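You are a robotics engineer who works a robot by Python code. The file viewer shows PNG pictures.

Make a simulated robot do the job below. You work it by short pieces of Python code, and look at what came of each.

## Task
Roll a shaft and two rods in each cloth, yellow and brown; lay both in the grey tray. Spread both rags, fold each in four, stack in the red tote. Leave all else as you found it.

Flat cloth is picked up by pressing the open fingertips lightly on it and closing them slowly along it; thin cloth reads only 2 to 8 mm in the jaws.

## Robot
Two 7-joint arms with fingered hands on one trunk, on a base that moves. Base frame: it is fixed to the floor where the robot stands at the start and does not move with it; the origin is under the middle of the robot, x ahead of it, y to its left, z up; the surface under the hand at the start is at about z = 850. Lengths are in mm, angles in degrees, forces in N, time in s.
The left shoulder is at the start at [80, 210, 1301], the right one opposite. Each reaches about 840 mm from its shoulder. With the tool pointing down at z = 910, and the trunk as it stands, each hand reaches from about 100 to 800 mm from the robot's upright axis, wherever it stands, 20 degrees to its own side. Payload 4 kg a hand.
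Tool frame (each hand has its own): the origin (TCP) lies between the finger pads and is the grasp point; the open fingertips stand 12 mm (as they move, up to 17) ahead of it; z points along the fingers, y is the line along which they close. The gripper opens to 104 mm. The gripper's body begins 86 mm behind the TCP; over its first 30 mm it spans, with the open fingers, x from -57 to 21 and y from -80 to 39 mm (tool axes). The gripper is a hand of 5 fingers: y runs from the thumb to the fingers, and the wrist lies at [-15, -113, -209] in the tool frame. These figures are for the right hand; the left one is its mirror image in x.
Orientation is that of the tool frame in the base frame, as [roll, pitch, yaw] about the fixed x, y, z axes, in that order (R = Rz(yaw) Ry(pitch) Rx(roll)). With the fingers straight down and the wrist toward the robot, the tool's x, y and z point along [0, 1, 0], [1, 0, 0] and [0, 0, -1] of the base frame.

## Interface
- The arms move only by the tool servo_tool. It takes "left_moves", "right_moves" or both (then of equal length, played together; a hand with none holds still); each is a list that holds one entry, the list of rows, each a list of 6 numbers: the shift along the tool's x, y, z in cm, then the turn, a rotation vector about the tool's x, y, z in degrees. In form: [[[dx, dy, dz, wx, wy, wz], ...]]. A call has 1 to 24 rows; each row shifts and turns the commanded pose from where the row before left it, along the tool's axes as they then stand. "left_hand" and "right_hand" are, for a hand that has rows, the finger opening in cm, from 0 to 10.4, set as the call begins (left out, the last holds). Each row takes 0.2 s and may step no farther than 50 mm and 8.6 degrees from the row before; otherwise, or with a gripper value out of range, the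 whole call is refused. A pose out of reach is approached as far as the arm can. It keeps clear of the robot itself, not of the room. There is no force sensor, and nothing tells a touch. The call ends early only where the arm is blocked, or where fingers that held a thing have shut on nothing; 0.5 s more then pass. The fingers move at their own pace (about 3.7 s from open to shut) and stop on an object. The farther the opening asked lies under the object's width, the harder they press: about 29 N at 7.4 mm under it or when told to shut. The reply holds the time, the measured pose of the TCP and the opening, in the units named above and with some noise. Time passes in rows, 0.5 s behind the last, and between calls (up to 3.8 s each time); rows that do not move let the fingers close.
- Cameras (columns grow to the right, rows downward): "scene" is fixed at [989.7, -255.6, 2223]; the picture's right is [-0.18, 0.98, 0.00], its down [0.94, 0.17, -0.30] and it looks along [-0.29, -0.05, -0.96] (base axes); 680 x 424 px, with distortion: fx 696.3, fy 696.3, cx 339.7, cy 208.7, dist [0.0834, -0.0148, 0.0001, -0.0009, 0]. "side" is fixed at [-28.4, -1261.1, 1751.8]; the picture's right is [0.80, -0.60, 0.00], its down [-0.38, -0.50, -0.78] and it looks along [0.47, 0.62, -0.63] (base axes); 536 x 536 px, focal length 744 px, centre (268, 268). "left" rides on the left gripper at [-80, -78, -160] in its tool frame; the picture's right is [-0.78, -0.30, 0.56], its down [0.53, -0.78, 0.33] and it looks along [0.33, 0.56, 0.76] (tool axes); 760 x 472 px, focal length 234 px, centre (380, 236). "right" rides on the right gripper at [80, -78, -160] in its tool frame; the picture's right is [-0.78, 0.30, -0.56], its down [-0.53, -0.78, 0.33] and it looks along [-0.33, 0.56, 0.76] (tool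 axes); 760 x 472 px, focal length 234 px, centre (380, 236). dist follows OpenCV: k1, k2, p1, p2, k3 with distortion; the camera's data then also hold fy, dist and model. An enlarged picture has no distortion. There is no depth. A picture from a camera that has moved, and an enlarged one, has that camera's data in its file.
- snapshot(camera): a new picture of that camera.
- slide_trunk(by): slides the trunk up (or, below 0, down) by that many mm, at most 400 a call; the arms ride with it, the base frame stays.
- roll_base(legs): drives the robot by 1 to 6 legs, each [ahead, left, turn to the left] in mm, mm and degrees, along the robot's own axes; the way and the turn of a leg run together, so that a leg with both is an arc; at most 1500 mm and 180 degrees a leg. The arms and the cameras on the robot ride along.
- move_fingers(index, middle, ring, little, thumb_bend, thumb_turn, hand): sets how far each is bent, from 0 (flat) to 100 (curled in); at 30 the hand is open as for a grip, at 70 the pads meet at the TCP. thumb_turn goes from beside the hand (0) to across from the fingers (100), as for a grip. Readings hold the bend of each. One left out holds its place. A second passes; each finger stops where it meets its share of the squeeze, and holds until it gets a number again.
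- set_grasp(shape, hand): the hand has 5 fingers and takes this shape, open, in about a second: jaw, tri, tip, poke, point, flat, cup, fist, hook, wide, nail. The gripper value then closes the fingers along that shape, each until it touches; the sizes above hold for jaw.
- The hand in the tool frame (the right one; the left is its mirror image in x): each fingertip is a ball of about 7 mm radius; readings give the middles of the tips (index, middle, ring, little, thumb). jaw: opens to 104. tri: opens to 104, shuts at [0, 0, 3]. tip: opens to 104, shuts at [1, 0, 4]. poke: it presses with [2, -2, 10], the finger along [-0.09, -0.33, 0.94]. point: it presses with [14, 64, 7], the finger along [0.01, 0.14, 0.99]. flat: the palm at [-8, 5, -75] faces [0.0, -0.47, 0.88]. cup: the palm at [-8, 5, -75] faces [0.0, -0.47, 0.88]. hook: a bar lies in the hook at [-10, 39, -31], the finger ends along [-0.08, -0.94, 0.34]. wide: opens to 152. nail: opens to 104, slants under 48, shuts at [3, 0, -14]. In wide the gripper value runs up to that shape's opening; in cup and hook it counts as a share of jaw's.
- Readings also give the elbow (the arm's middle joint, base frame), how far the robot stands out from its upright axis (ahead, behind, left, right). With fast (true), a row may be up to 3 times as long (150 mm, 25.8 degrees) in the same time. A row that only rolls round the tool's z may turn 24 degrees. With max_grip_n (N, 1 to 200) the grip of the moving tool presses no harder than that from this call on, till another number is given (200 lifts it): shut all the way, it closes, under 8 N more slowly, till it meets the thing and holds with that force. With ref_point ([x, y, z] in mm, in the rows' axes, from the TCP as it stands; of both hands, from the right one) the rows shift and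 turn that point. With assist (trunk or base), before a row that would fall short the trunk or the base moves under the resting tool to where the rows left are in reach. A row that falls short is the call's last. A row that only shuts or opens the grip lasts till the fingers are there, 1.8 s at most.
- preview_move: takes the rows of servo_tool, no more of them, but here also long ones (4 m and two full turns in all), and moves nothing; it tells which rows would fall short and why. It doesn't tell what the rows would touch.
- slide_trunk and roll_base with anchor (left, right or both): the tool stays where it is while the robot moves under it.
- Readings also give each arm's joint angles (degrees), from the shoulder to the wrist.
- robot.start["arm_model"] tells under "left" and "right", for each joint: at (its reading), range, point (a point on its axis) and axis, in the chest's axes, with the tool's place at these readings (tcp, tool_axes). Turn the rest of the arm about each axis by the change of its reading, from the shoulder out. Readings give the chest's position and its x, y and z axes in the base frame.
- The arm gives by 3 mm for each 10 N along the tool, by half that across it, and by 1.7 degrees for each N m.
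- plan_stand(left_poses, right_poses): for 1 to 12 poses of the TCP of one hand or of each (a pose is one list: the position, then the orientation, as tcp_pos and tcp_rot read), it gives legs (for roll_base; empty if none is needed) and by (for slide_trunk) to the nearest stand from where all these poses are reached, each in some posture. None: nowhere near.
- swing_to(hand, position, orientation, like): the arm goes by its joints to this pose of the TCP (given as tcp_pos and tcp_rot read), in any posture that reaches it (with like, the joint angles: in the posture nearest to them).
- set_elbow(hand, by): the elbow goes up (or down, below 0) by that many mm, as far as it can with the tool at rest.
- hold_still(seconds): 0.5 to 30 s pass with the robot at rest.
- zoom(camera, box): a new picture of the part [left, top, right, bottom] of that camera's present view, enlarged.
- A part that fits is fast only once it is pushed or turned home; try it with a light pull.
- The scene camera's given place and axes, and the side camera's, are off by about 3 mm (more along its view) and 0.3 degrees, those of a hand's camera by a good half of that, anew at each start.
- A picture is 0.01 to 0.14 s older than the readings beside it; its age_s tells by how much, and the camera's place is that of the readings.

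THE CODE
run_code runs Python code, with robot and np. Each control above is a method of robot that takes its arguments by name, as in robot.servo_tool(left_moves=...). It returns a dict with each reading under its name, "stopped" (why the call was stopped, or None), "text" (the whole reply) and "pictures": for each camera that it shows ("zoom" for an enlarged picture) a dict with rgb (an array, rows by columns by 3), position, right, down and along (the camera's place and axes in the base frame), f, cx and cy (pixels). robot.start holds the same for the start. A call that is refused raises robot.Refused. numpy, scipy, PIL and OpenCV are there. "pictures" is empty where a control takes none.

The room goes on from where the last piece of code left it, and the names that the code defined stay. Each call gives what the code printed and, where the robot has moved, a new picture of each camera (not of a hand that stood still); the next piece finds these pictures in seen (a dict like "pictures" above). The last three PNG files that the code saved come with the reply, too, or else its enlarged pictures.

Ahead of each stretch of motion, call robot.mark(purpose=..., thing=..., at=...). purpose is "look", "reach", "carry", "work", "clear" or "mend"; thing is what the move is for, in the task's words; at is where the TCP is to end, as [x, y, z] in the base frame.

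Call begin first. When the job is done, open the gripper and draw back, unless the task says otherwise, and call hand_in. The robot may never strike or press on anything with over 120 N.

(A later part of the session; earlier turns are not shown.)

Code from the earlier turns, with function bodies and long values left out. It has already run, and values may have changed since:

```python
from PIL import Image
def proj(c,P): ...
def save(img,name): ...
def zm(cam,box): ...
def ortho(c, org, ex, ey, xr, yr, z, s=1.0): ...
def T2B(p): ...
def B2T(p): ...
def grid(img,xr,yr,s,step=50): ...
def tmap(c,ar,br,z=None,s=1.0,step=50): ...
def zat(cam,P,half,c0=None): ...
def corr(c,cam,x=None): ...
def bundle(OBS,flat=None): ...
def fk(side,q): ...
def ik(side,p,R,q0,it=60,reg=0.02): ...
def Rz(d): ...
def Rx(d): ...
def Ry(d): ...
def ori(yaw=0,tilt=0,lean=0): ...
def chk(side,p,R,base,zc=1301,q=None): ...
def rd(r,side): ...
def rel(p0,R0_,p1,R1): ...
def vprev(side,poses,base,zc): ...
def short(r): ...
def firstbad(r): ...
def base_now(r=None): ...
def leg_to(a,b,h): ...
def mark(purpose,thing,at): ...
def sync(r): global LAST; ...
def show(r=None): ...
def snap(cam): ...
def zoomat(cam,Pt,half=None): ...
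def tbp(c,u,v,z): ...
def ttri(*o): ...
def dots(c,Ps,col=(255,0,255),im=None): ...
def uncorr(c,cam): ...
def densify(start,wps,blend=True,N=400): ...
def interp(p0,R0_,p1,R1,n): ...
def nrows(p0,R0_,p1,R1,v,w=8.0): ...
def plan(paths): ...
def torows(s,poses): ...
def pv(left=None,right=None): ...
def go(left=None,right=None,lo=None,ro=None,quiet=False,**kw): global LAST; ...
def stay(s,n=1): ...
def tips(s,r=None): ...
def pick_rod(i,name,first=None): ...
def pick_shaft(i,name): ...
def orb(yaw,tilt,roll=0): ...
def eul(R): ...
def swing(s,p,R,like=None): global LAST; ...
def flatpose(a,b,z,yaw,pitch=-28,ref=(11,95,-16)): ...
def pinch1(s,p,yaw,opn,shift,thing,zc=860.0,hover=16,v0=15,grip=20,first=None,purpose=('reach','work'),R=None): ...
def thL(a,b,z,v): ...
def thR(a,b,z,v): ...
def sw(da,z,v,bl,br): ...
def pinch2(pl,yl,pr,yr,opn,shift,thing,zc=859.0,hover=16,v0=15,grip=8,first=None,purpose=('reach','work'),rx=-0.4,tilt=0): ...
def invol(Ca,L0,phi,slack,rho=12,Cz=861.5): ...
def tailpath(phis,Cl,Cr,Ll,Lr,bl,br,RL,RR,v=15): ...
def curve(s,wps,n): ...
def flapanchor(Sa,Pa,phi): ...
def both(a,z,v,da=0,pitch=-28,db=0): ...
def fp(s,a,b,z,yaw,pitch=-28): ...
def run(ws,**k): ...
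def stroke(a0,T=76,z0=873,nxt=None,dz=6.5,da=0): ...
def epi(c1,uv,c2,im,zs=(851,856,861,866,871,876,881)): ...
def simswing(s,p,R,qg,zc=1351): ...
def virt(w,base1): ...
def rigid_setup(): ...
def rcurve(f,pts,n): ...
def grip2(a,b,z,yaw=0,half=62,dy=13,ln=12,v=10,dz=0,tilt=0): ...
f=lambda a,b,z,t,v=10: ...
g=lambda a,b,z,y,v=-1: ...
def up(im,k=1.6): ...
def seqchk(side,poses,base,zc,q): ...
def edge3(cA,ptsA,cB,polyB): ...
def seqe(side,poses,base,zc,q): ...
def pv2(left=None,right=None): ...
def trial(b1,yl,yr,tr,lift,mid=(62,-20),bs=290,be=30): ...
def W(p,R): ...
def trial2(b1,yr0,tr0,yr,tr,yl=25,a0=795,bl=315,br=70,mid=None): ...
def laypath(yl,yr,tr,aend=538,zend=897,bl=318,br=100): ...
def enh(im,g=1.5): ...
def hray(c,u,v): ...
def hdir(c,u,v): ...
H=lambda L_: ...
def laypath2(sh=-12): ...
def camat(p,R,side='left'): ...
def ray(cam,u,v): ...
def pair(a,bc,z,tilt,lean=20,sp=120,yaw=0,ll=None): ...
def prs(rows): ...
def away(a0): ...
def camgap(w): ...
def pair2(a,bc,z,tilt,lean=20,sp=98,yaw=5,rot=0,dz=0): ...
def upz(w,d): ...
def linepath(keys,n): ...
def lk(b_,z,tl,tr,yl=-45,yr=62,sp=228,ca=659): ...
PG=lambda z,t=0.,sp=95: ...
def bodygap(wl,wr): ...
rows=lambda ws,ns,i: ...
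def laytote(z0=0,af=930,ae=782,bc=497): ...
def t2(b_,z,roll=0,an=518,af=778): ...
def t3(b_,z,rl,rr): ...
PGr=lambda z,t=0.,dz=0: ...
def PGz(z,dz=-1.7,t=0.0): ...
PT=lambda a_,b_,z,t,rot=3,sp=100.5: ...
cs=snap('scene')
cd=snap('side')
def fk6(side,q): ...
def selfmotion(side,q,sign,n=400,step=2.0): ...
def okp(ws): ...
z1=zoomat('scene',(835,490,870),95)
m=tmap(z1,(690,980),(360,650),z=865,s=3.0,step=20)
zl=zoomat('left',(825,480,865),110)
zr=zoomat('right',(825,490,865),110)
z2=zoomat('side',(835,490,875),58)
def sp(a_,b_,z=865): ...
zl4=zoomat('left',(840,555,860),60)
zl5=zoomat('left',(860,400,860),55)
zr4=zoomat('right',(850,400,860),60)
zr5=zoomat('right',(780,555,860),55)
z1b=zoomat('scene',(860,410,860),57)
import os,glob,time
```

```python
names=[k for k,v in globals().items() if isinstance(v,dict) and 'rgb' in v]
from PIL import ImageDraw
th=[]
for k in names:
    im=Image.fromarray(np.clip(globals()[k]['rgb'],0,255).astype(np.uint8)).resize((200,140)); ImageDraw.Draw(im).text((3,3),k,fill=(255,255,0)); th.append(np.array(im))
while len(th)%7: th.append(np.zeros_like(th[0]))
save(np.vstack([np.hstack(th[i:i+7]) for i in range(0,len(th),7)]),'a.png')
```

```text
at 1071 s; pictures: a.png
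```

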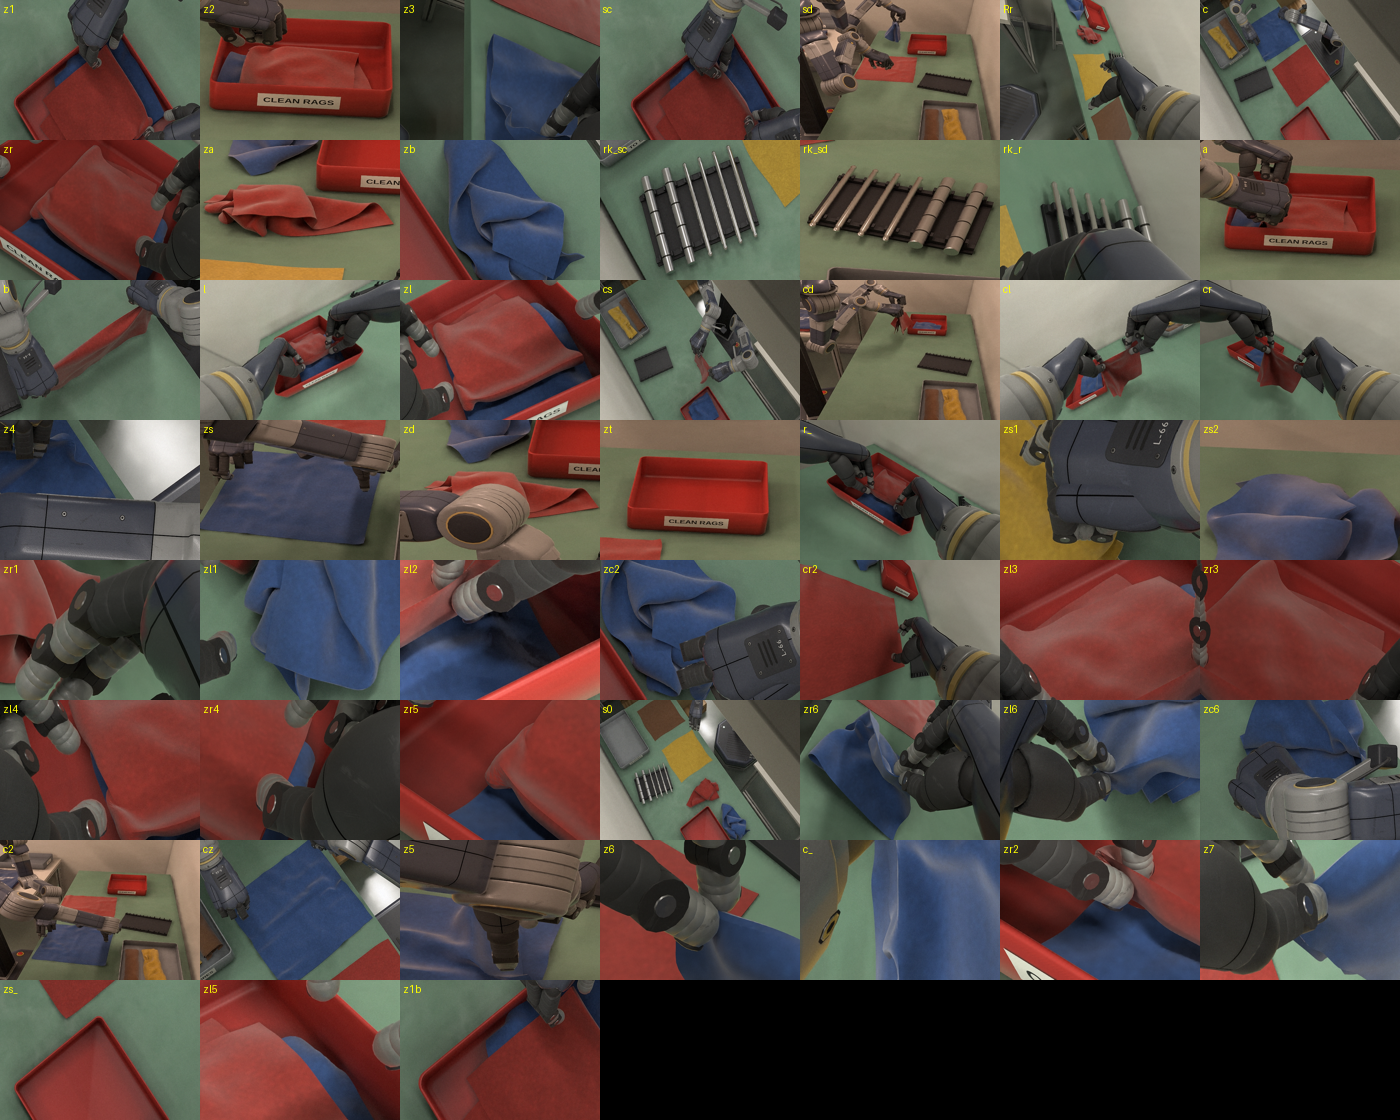

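```python
m0=tmap(cs,(700,960),(360,640),z=860,s=2.5,step=20); m1=tmap(z1,(700,960),(360,640),z=860,s=2.5,step=20)
save(np.hstack([enh(m0),enh(m1)]),'a.png')
u,v=proj(cd,T2B((835,490,870))); u=int(u);v=int(v)
save(up(enh(cd['rgb'][v-45:v+45,u-65:u+65]),7),'b.png')
```

```text
at 1071 s; pictures: a.png, b.png
```

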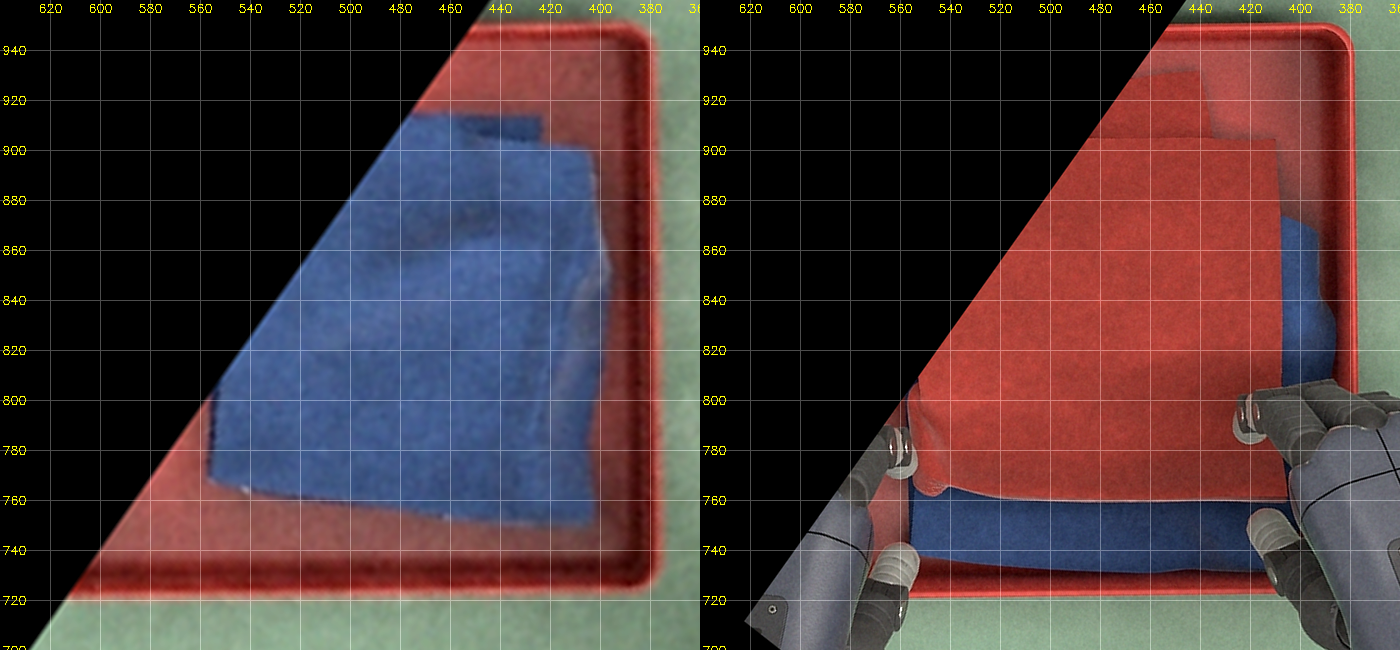

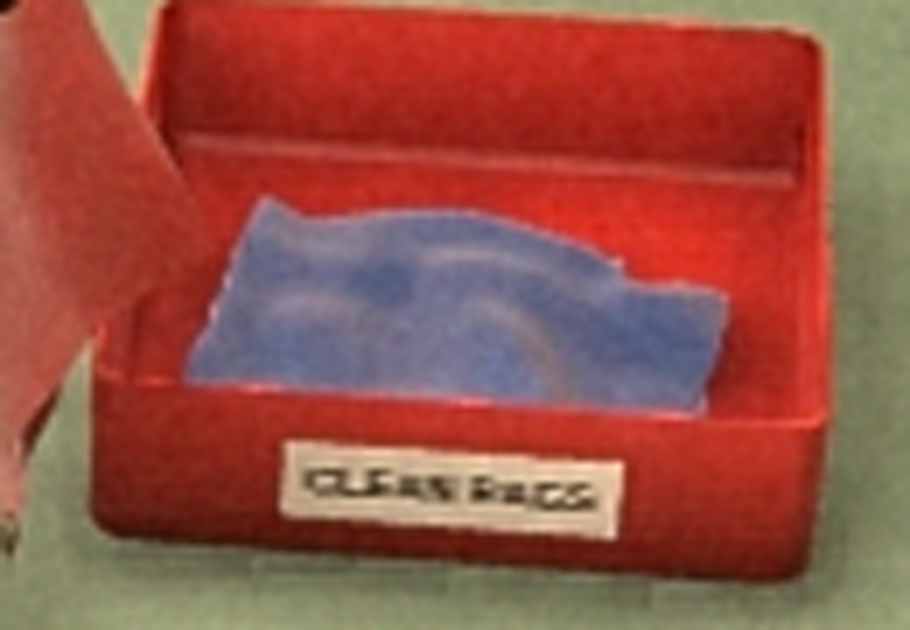

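```python
zt1=zoomat('scene',(965,-310,870),115)
save(enh(tmap(zt1,(840,1090),(-490,-130),z=870,s=3.0,step=20)),'a.png')
zt2=zoomat('side',(965,-260,870),90)
save(up(enh(zt2['rgb']),2),'b.png')
```

```text
at 1071 s; pictures: a.png, b.png
```

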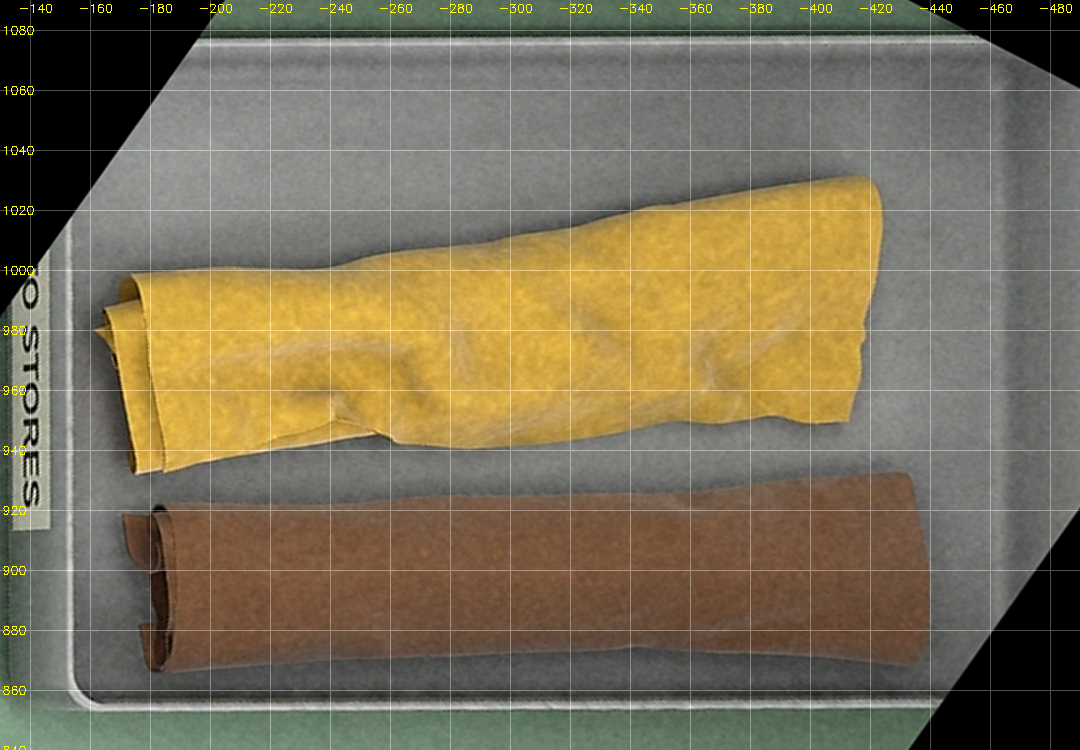

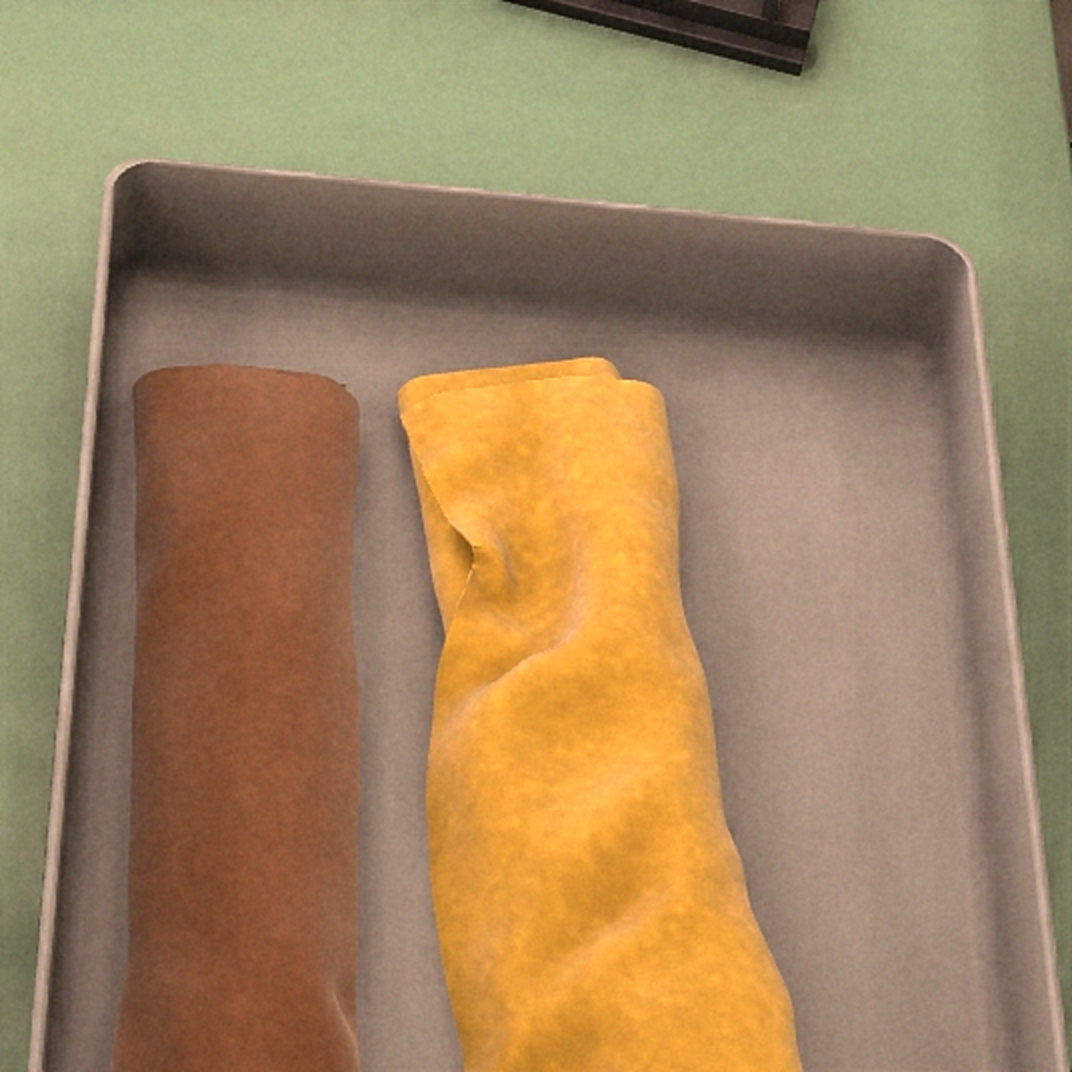

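```python
ws=[pair2(735,478,1003,-16,lean=16,sp=175,rot=9),pair2(675,455,1020,-22,lean=12,sp=230,rot=16)]
ns=[3,4]
print([round(camgap(w)) for w in ws],[round(bodygap(w[0],w[1])) for w in ws],[np.round(w[i][0]) for w in ws for i in (0,1)])
ok=pv(left=rows(ws,ns,0),right=rows(ws,ns,1))
```

```text
[123, 154] [123, 154] [array([ 721.,  564., 1003.]), array([ 749.,  392., 1003.]), array([ 643.,  566., 1020.]), array([ 707.,  344., 1020.])]
preview: every row is in reach
at 1071 s; pictures: scene, side
```

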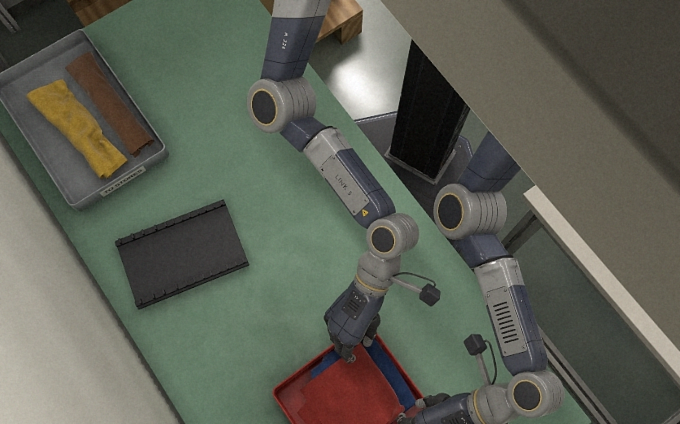

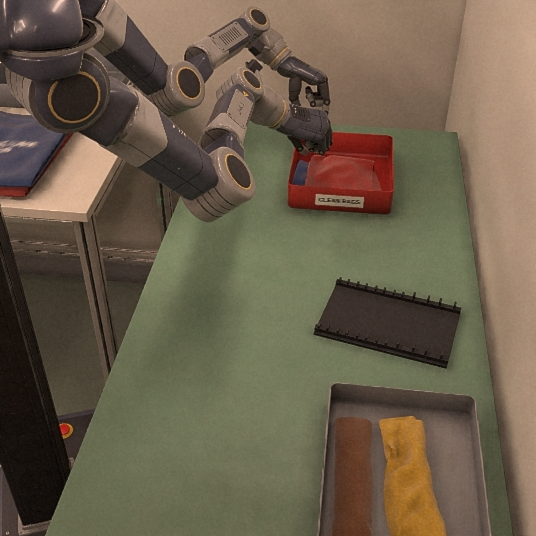

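```python
mark('clear','red tote',ws[-1][1][0])
r=go(left=rows(ws,ns,0),right=rows(ws,ns,1),lo=85,ro=85)
```

```text
t 1072.5 stopped None base [330.5  51.6  22.4] chest z 1349.9
  left [ 643.8  565.2 1019.3] err [ 0.5 -0.3 -0.7] [-0.1 -0.   0.2] open 83.7 q [-5.0, 23.3, 64.6, 94.9, 38.6, -91.8, -64.0] elb [ 437.6  293.  1071.1]
  right [ 706.4  344.4 1020. ] err [-0.3 -0.1  0. ] [ 0.1  0.1 -0.1] open 87.9 q [-5.4, 34.5, -75.0, 90.8, -25.0, -82.1, 85.6] elb [ 642.1  -50.7 1100. ]
at 1073 s; pictures: scene, right, left, side
```

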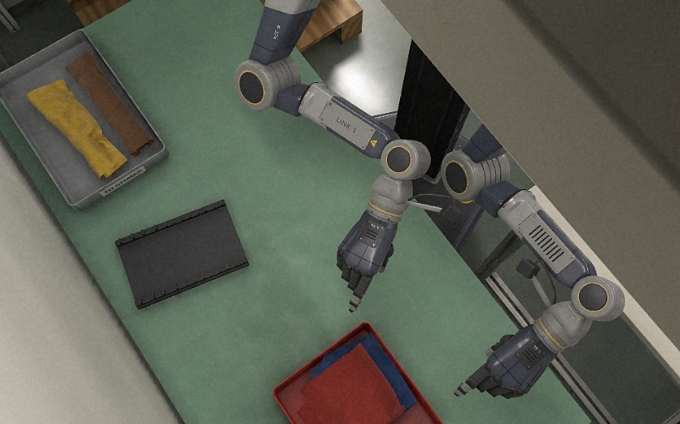

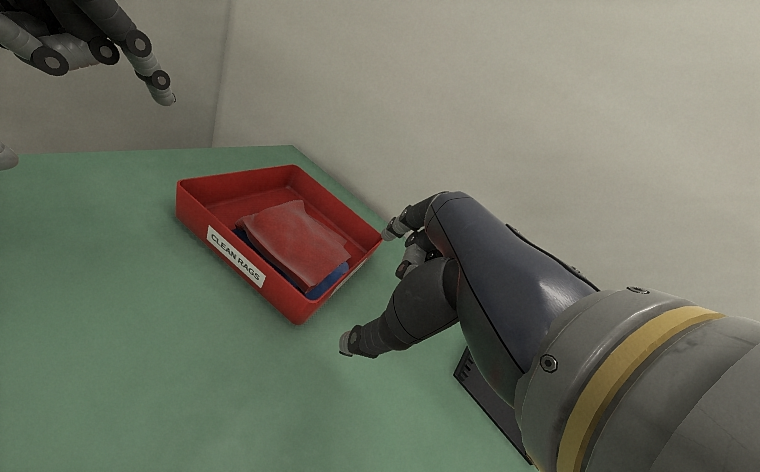

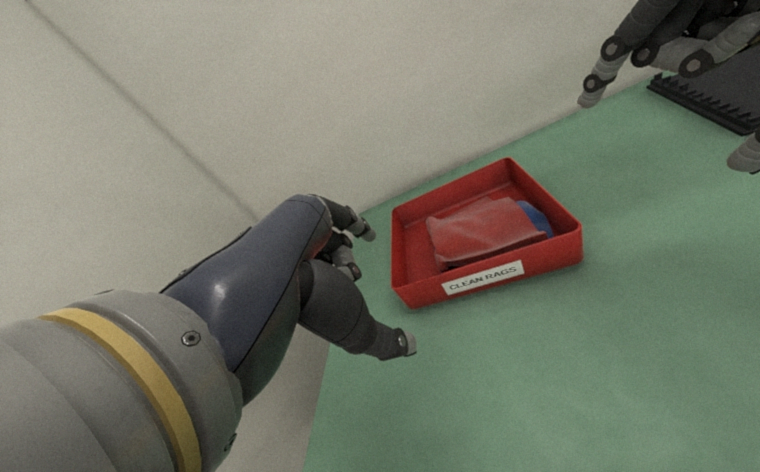

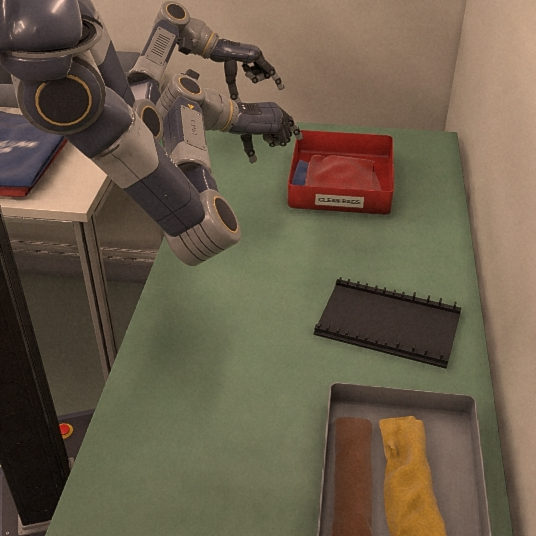

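```python
z1=zoomat('scene',(835,490,870),95)
zl=zoomat('left',(830,480,870),75); zr=zoomat('right',(830,480,870),75)
save(np.vstack([enh(zl['rgb']),enh(zr['rgb'])]),'b.png')
save(enh(tmap(z1,(700,960),(360,640),z=860,s=2.5,step=20)),'a.png')
st=robot.start['pictures']
A=np.vstack([st['scene']['rgb'],snap('scene')['rgb']]); B=np.vstack([st['side']['rgb'],snap('side')['rgb']])
A=np.vstack([A,np.zeros((B.shape[0]-A.shape[0],A.shape[1],3),A.dtype)])
save(np.hstack([A,B]),'c.png')
```

```text
at 1073 s; pictures: b.png, a.png, c.png
```

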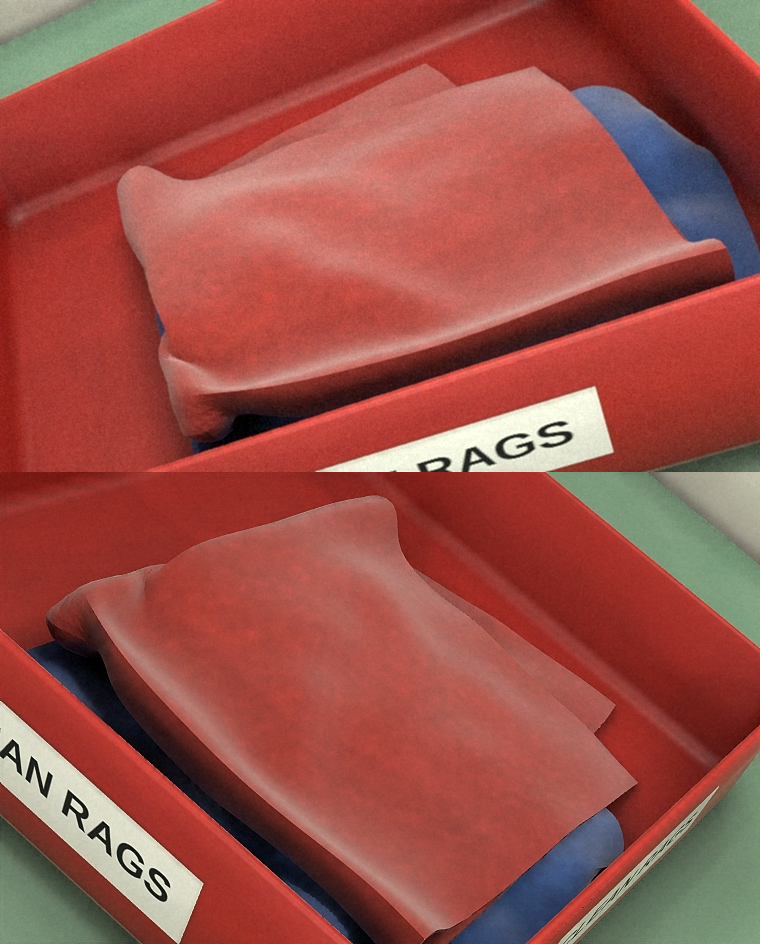

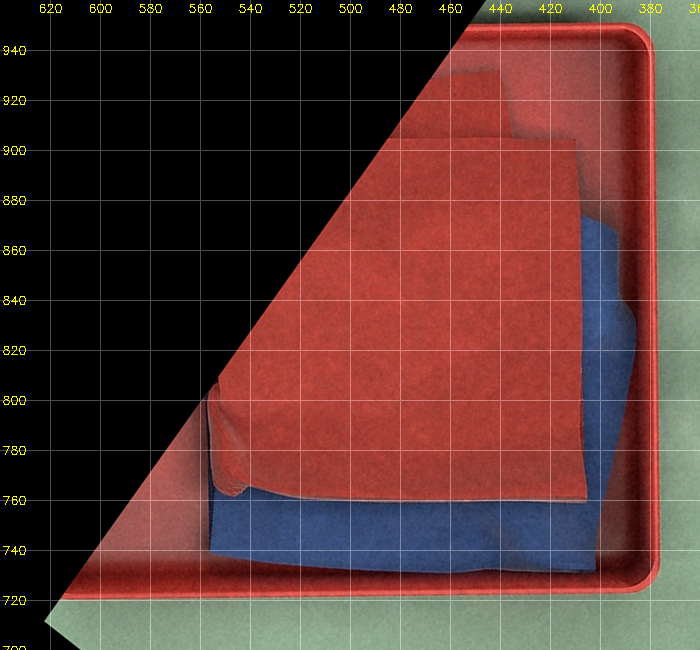

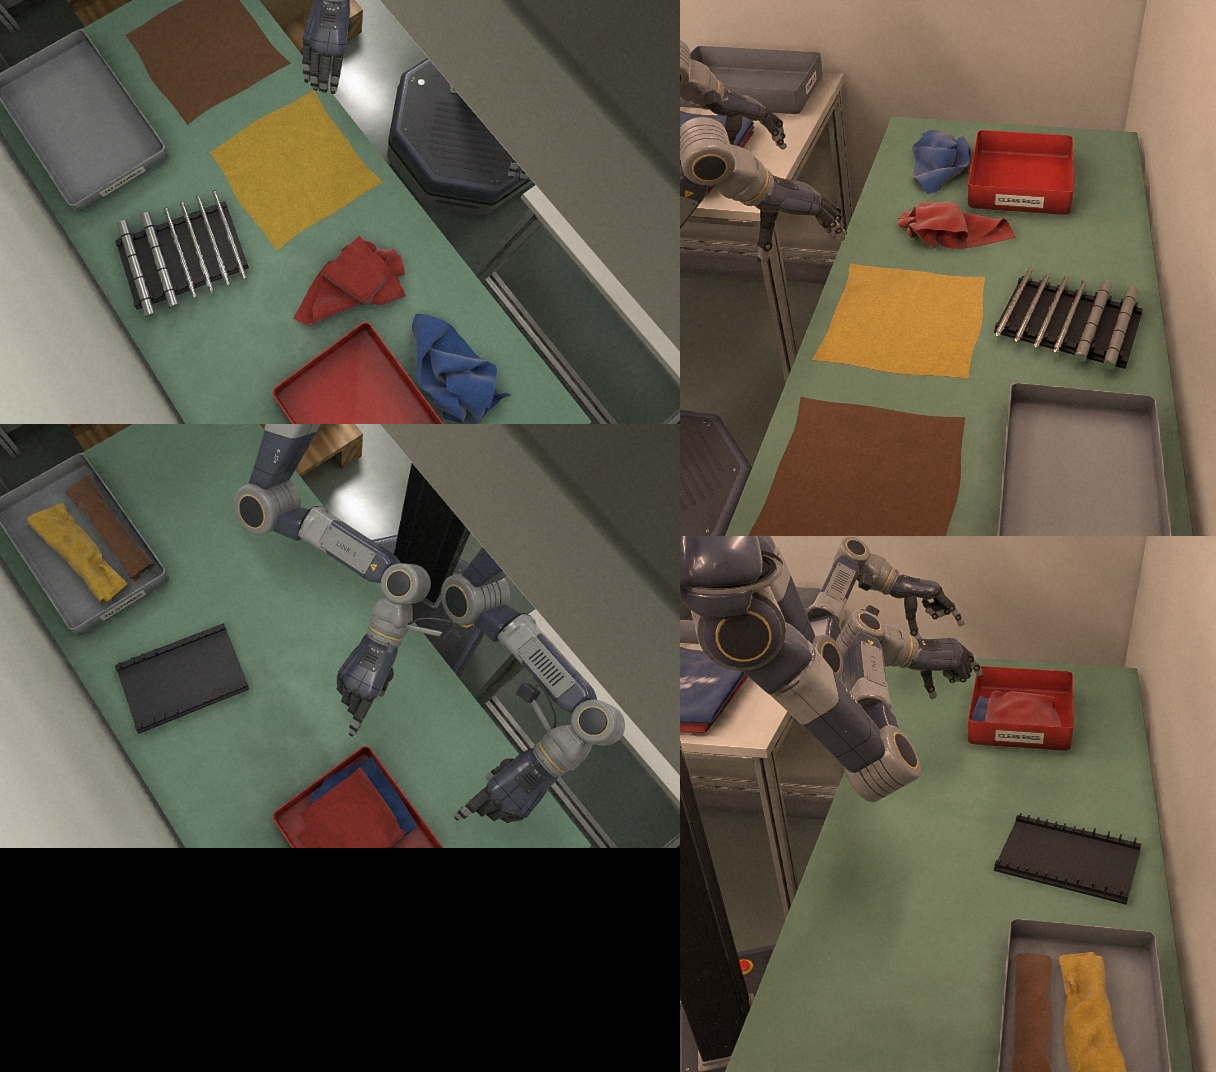

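Request:
hand_in()

```text
Handed in.
```

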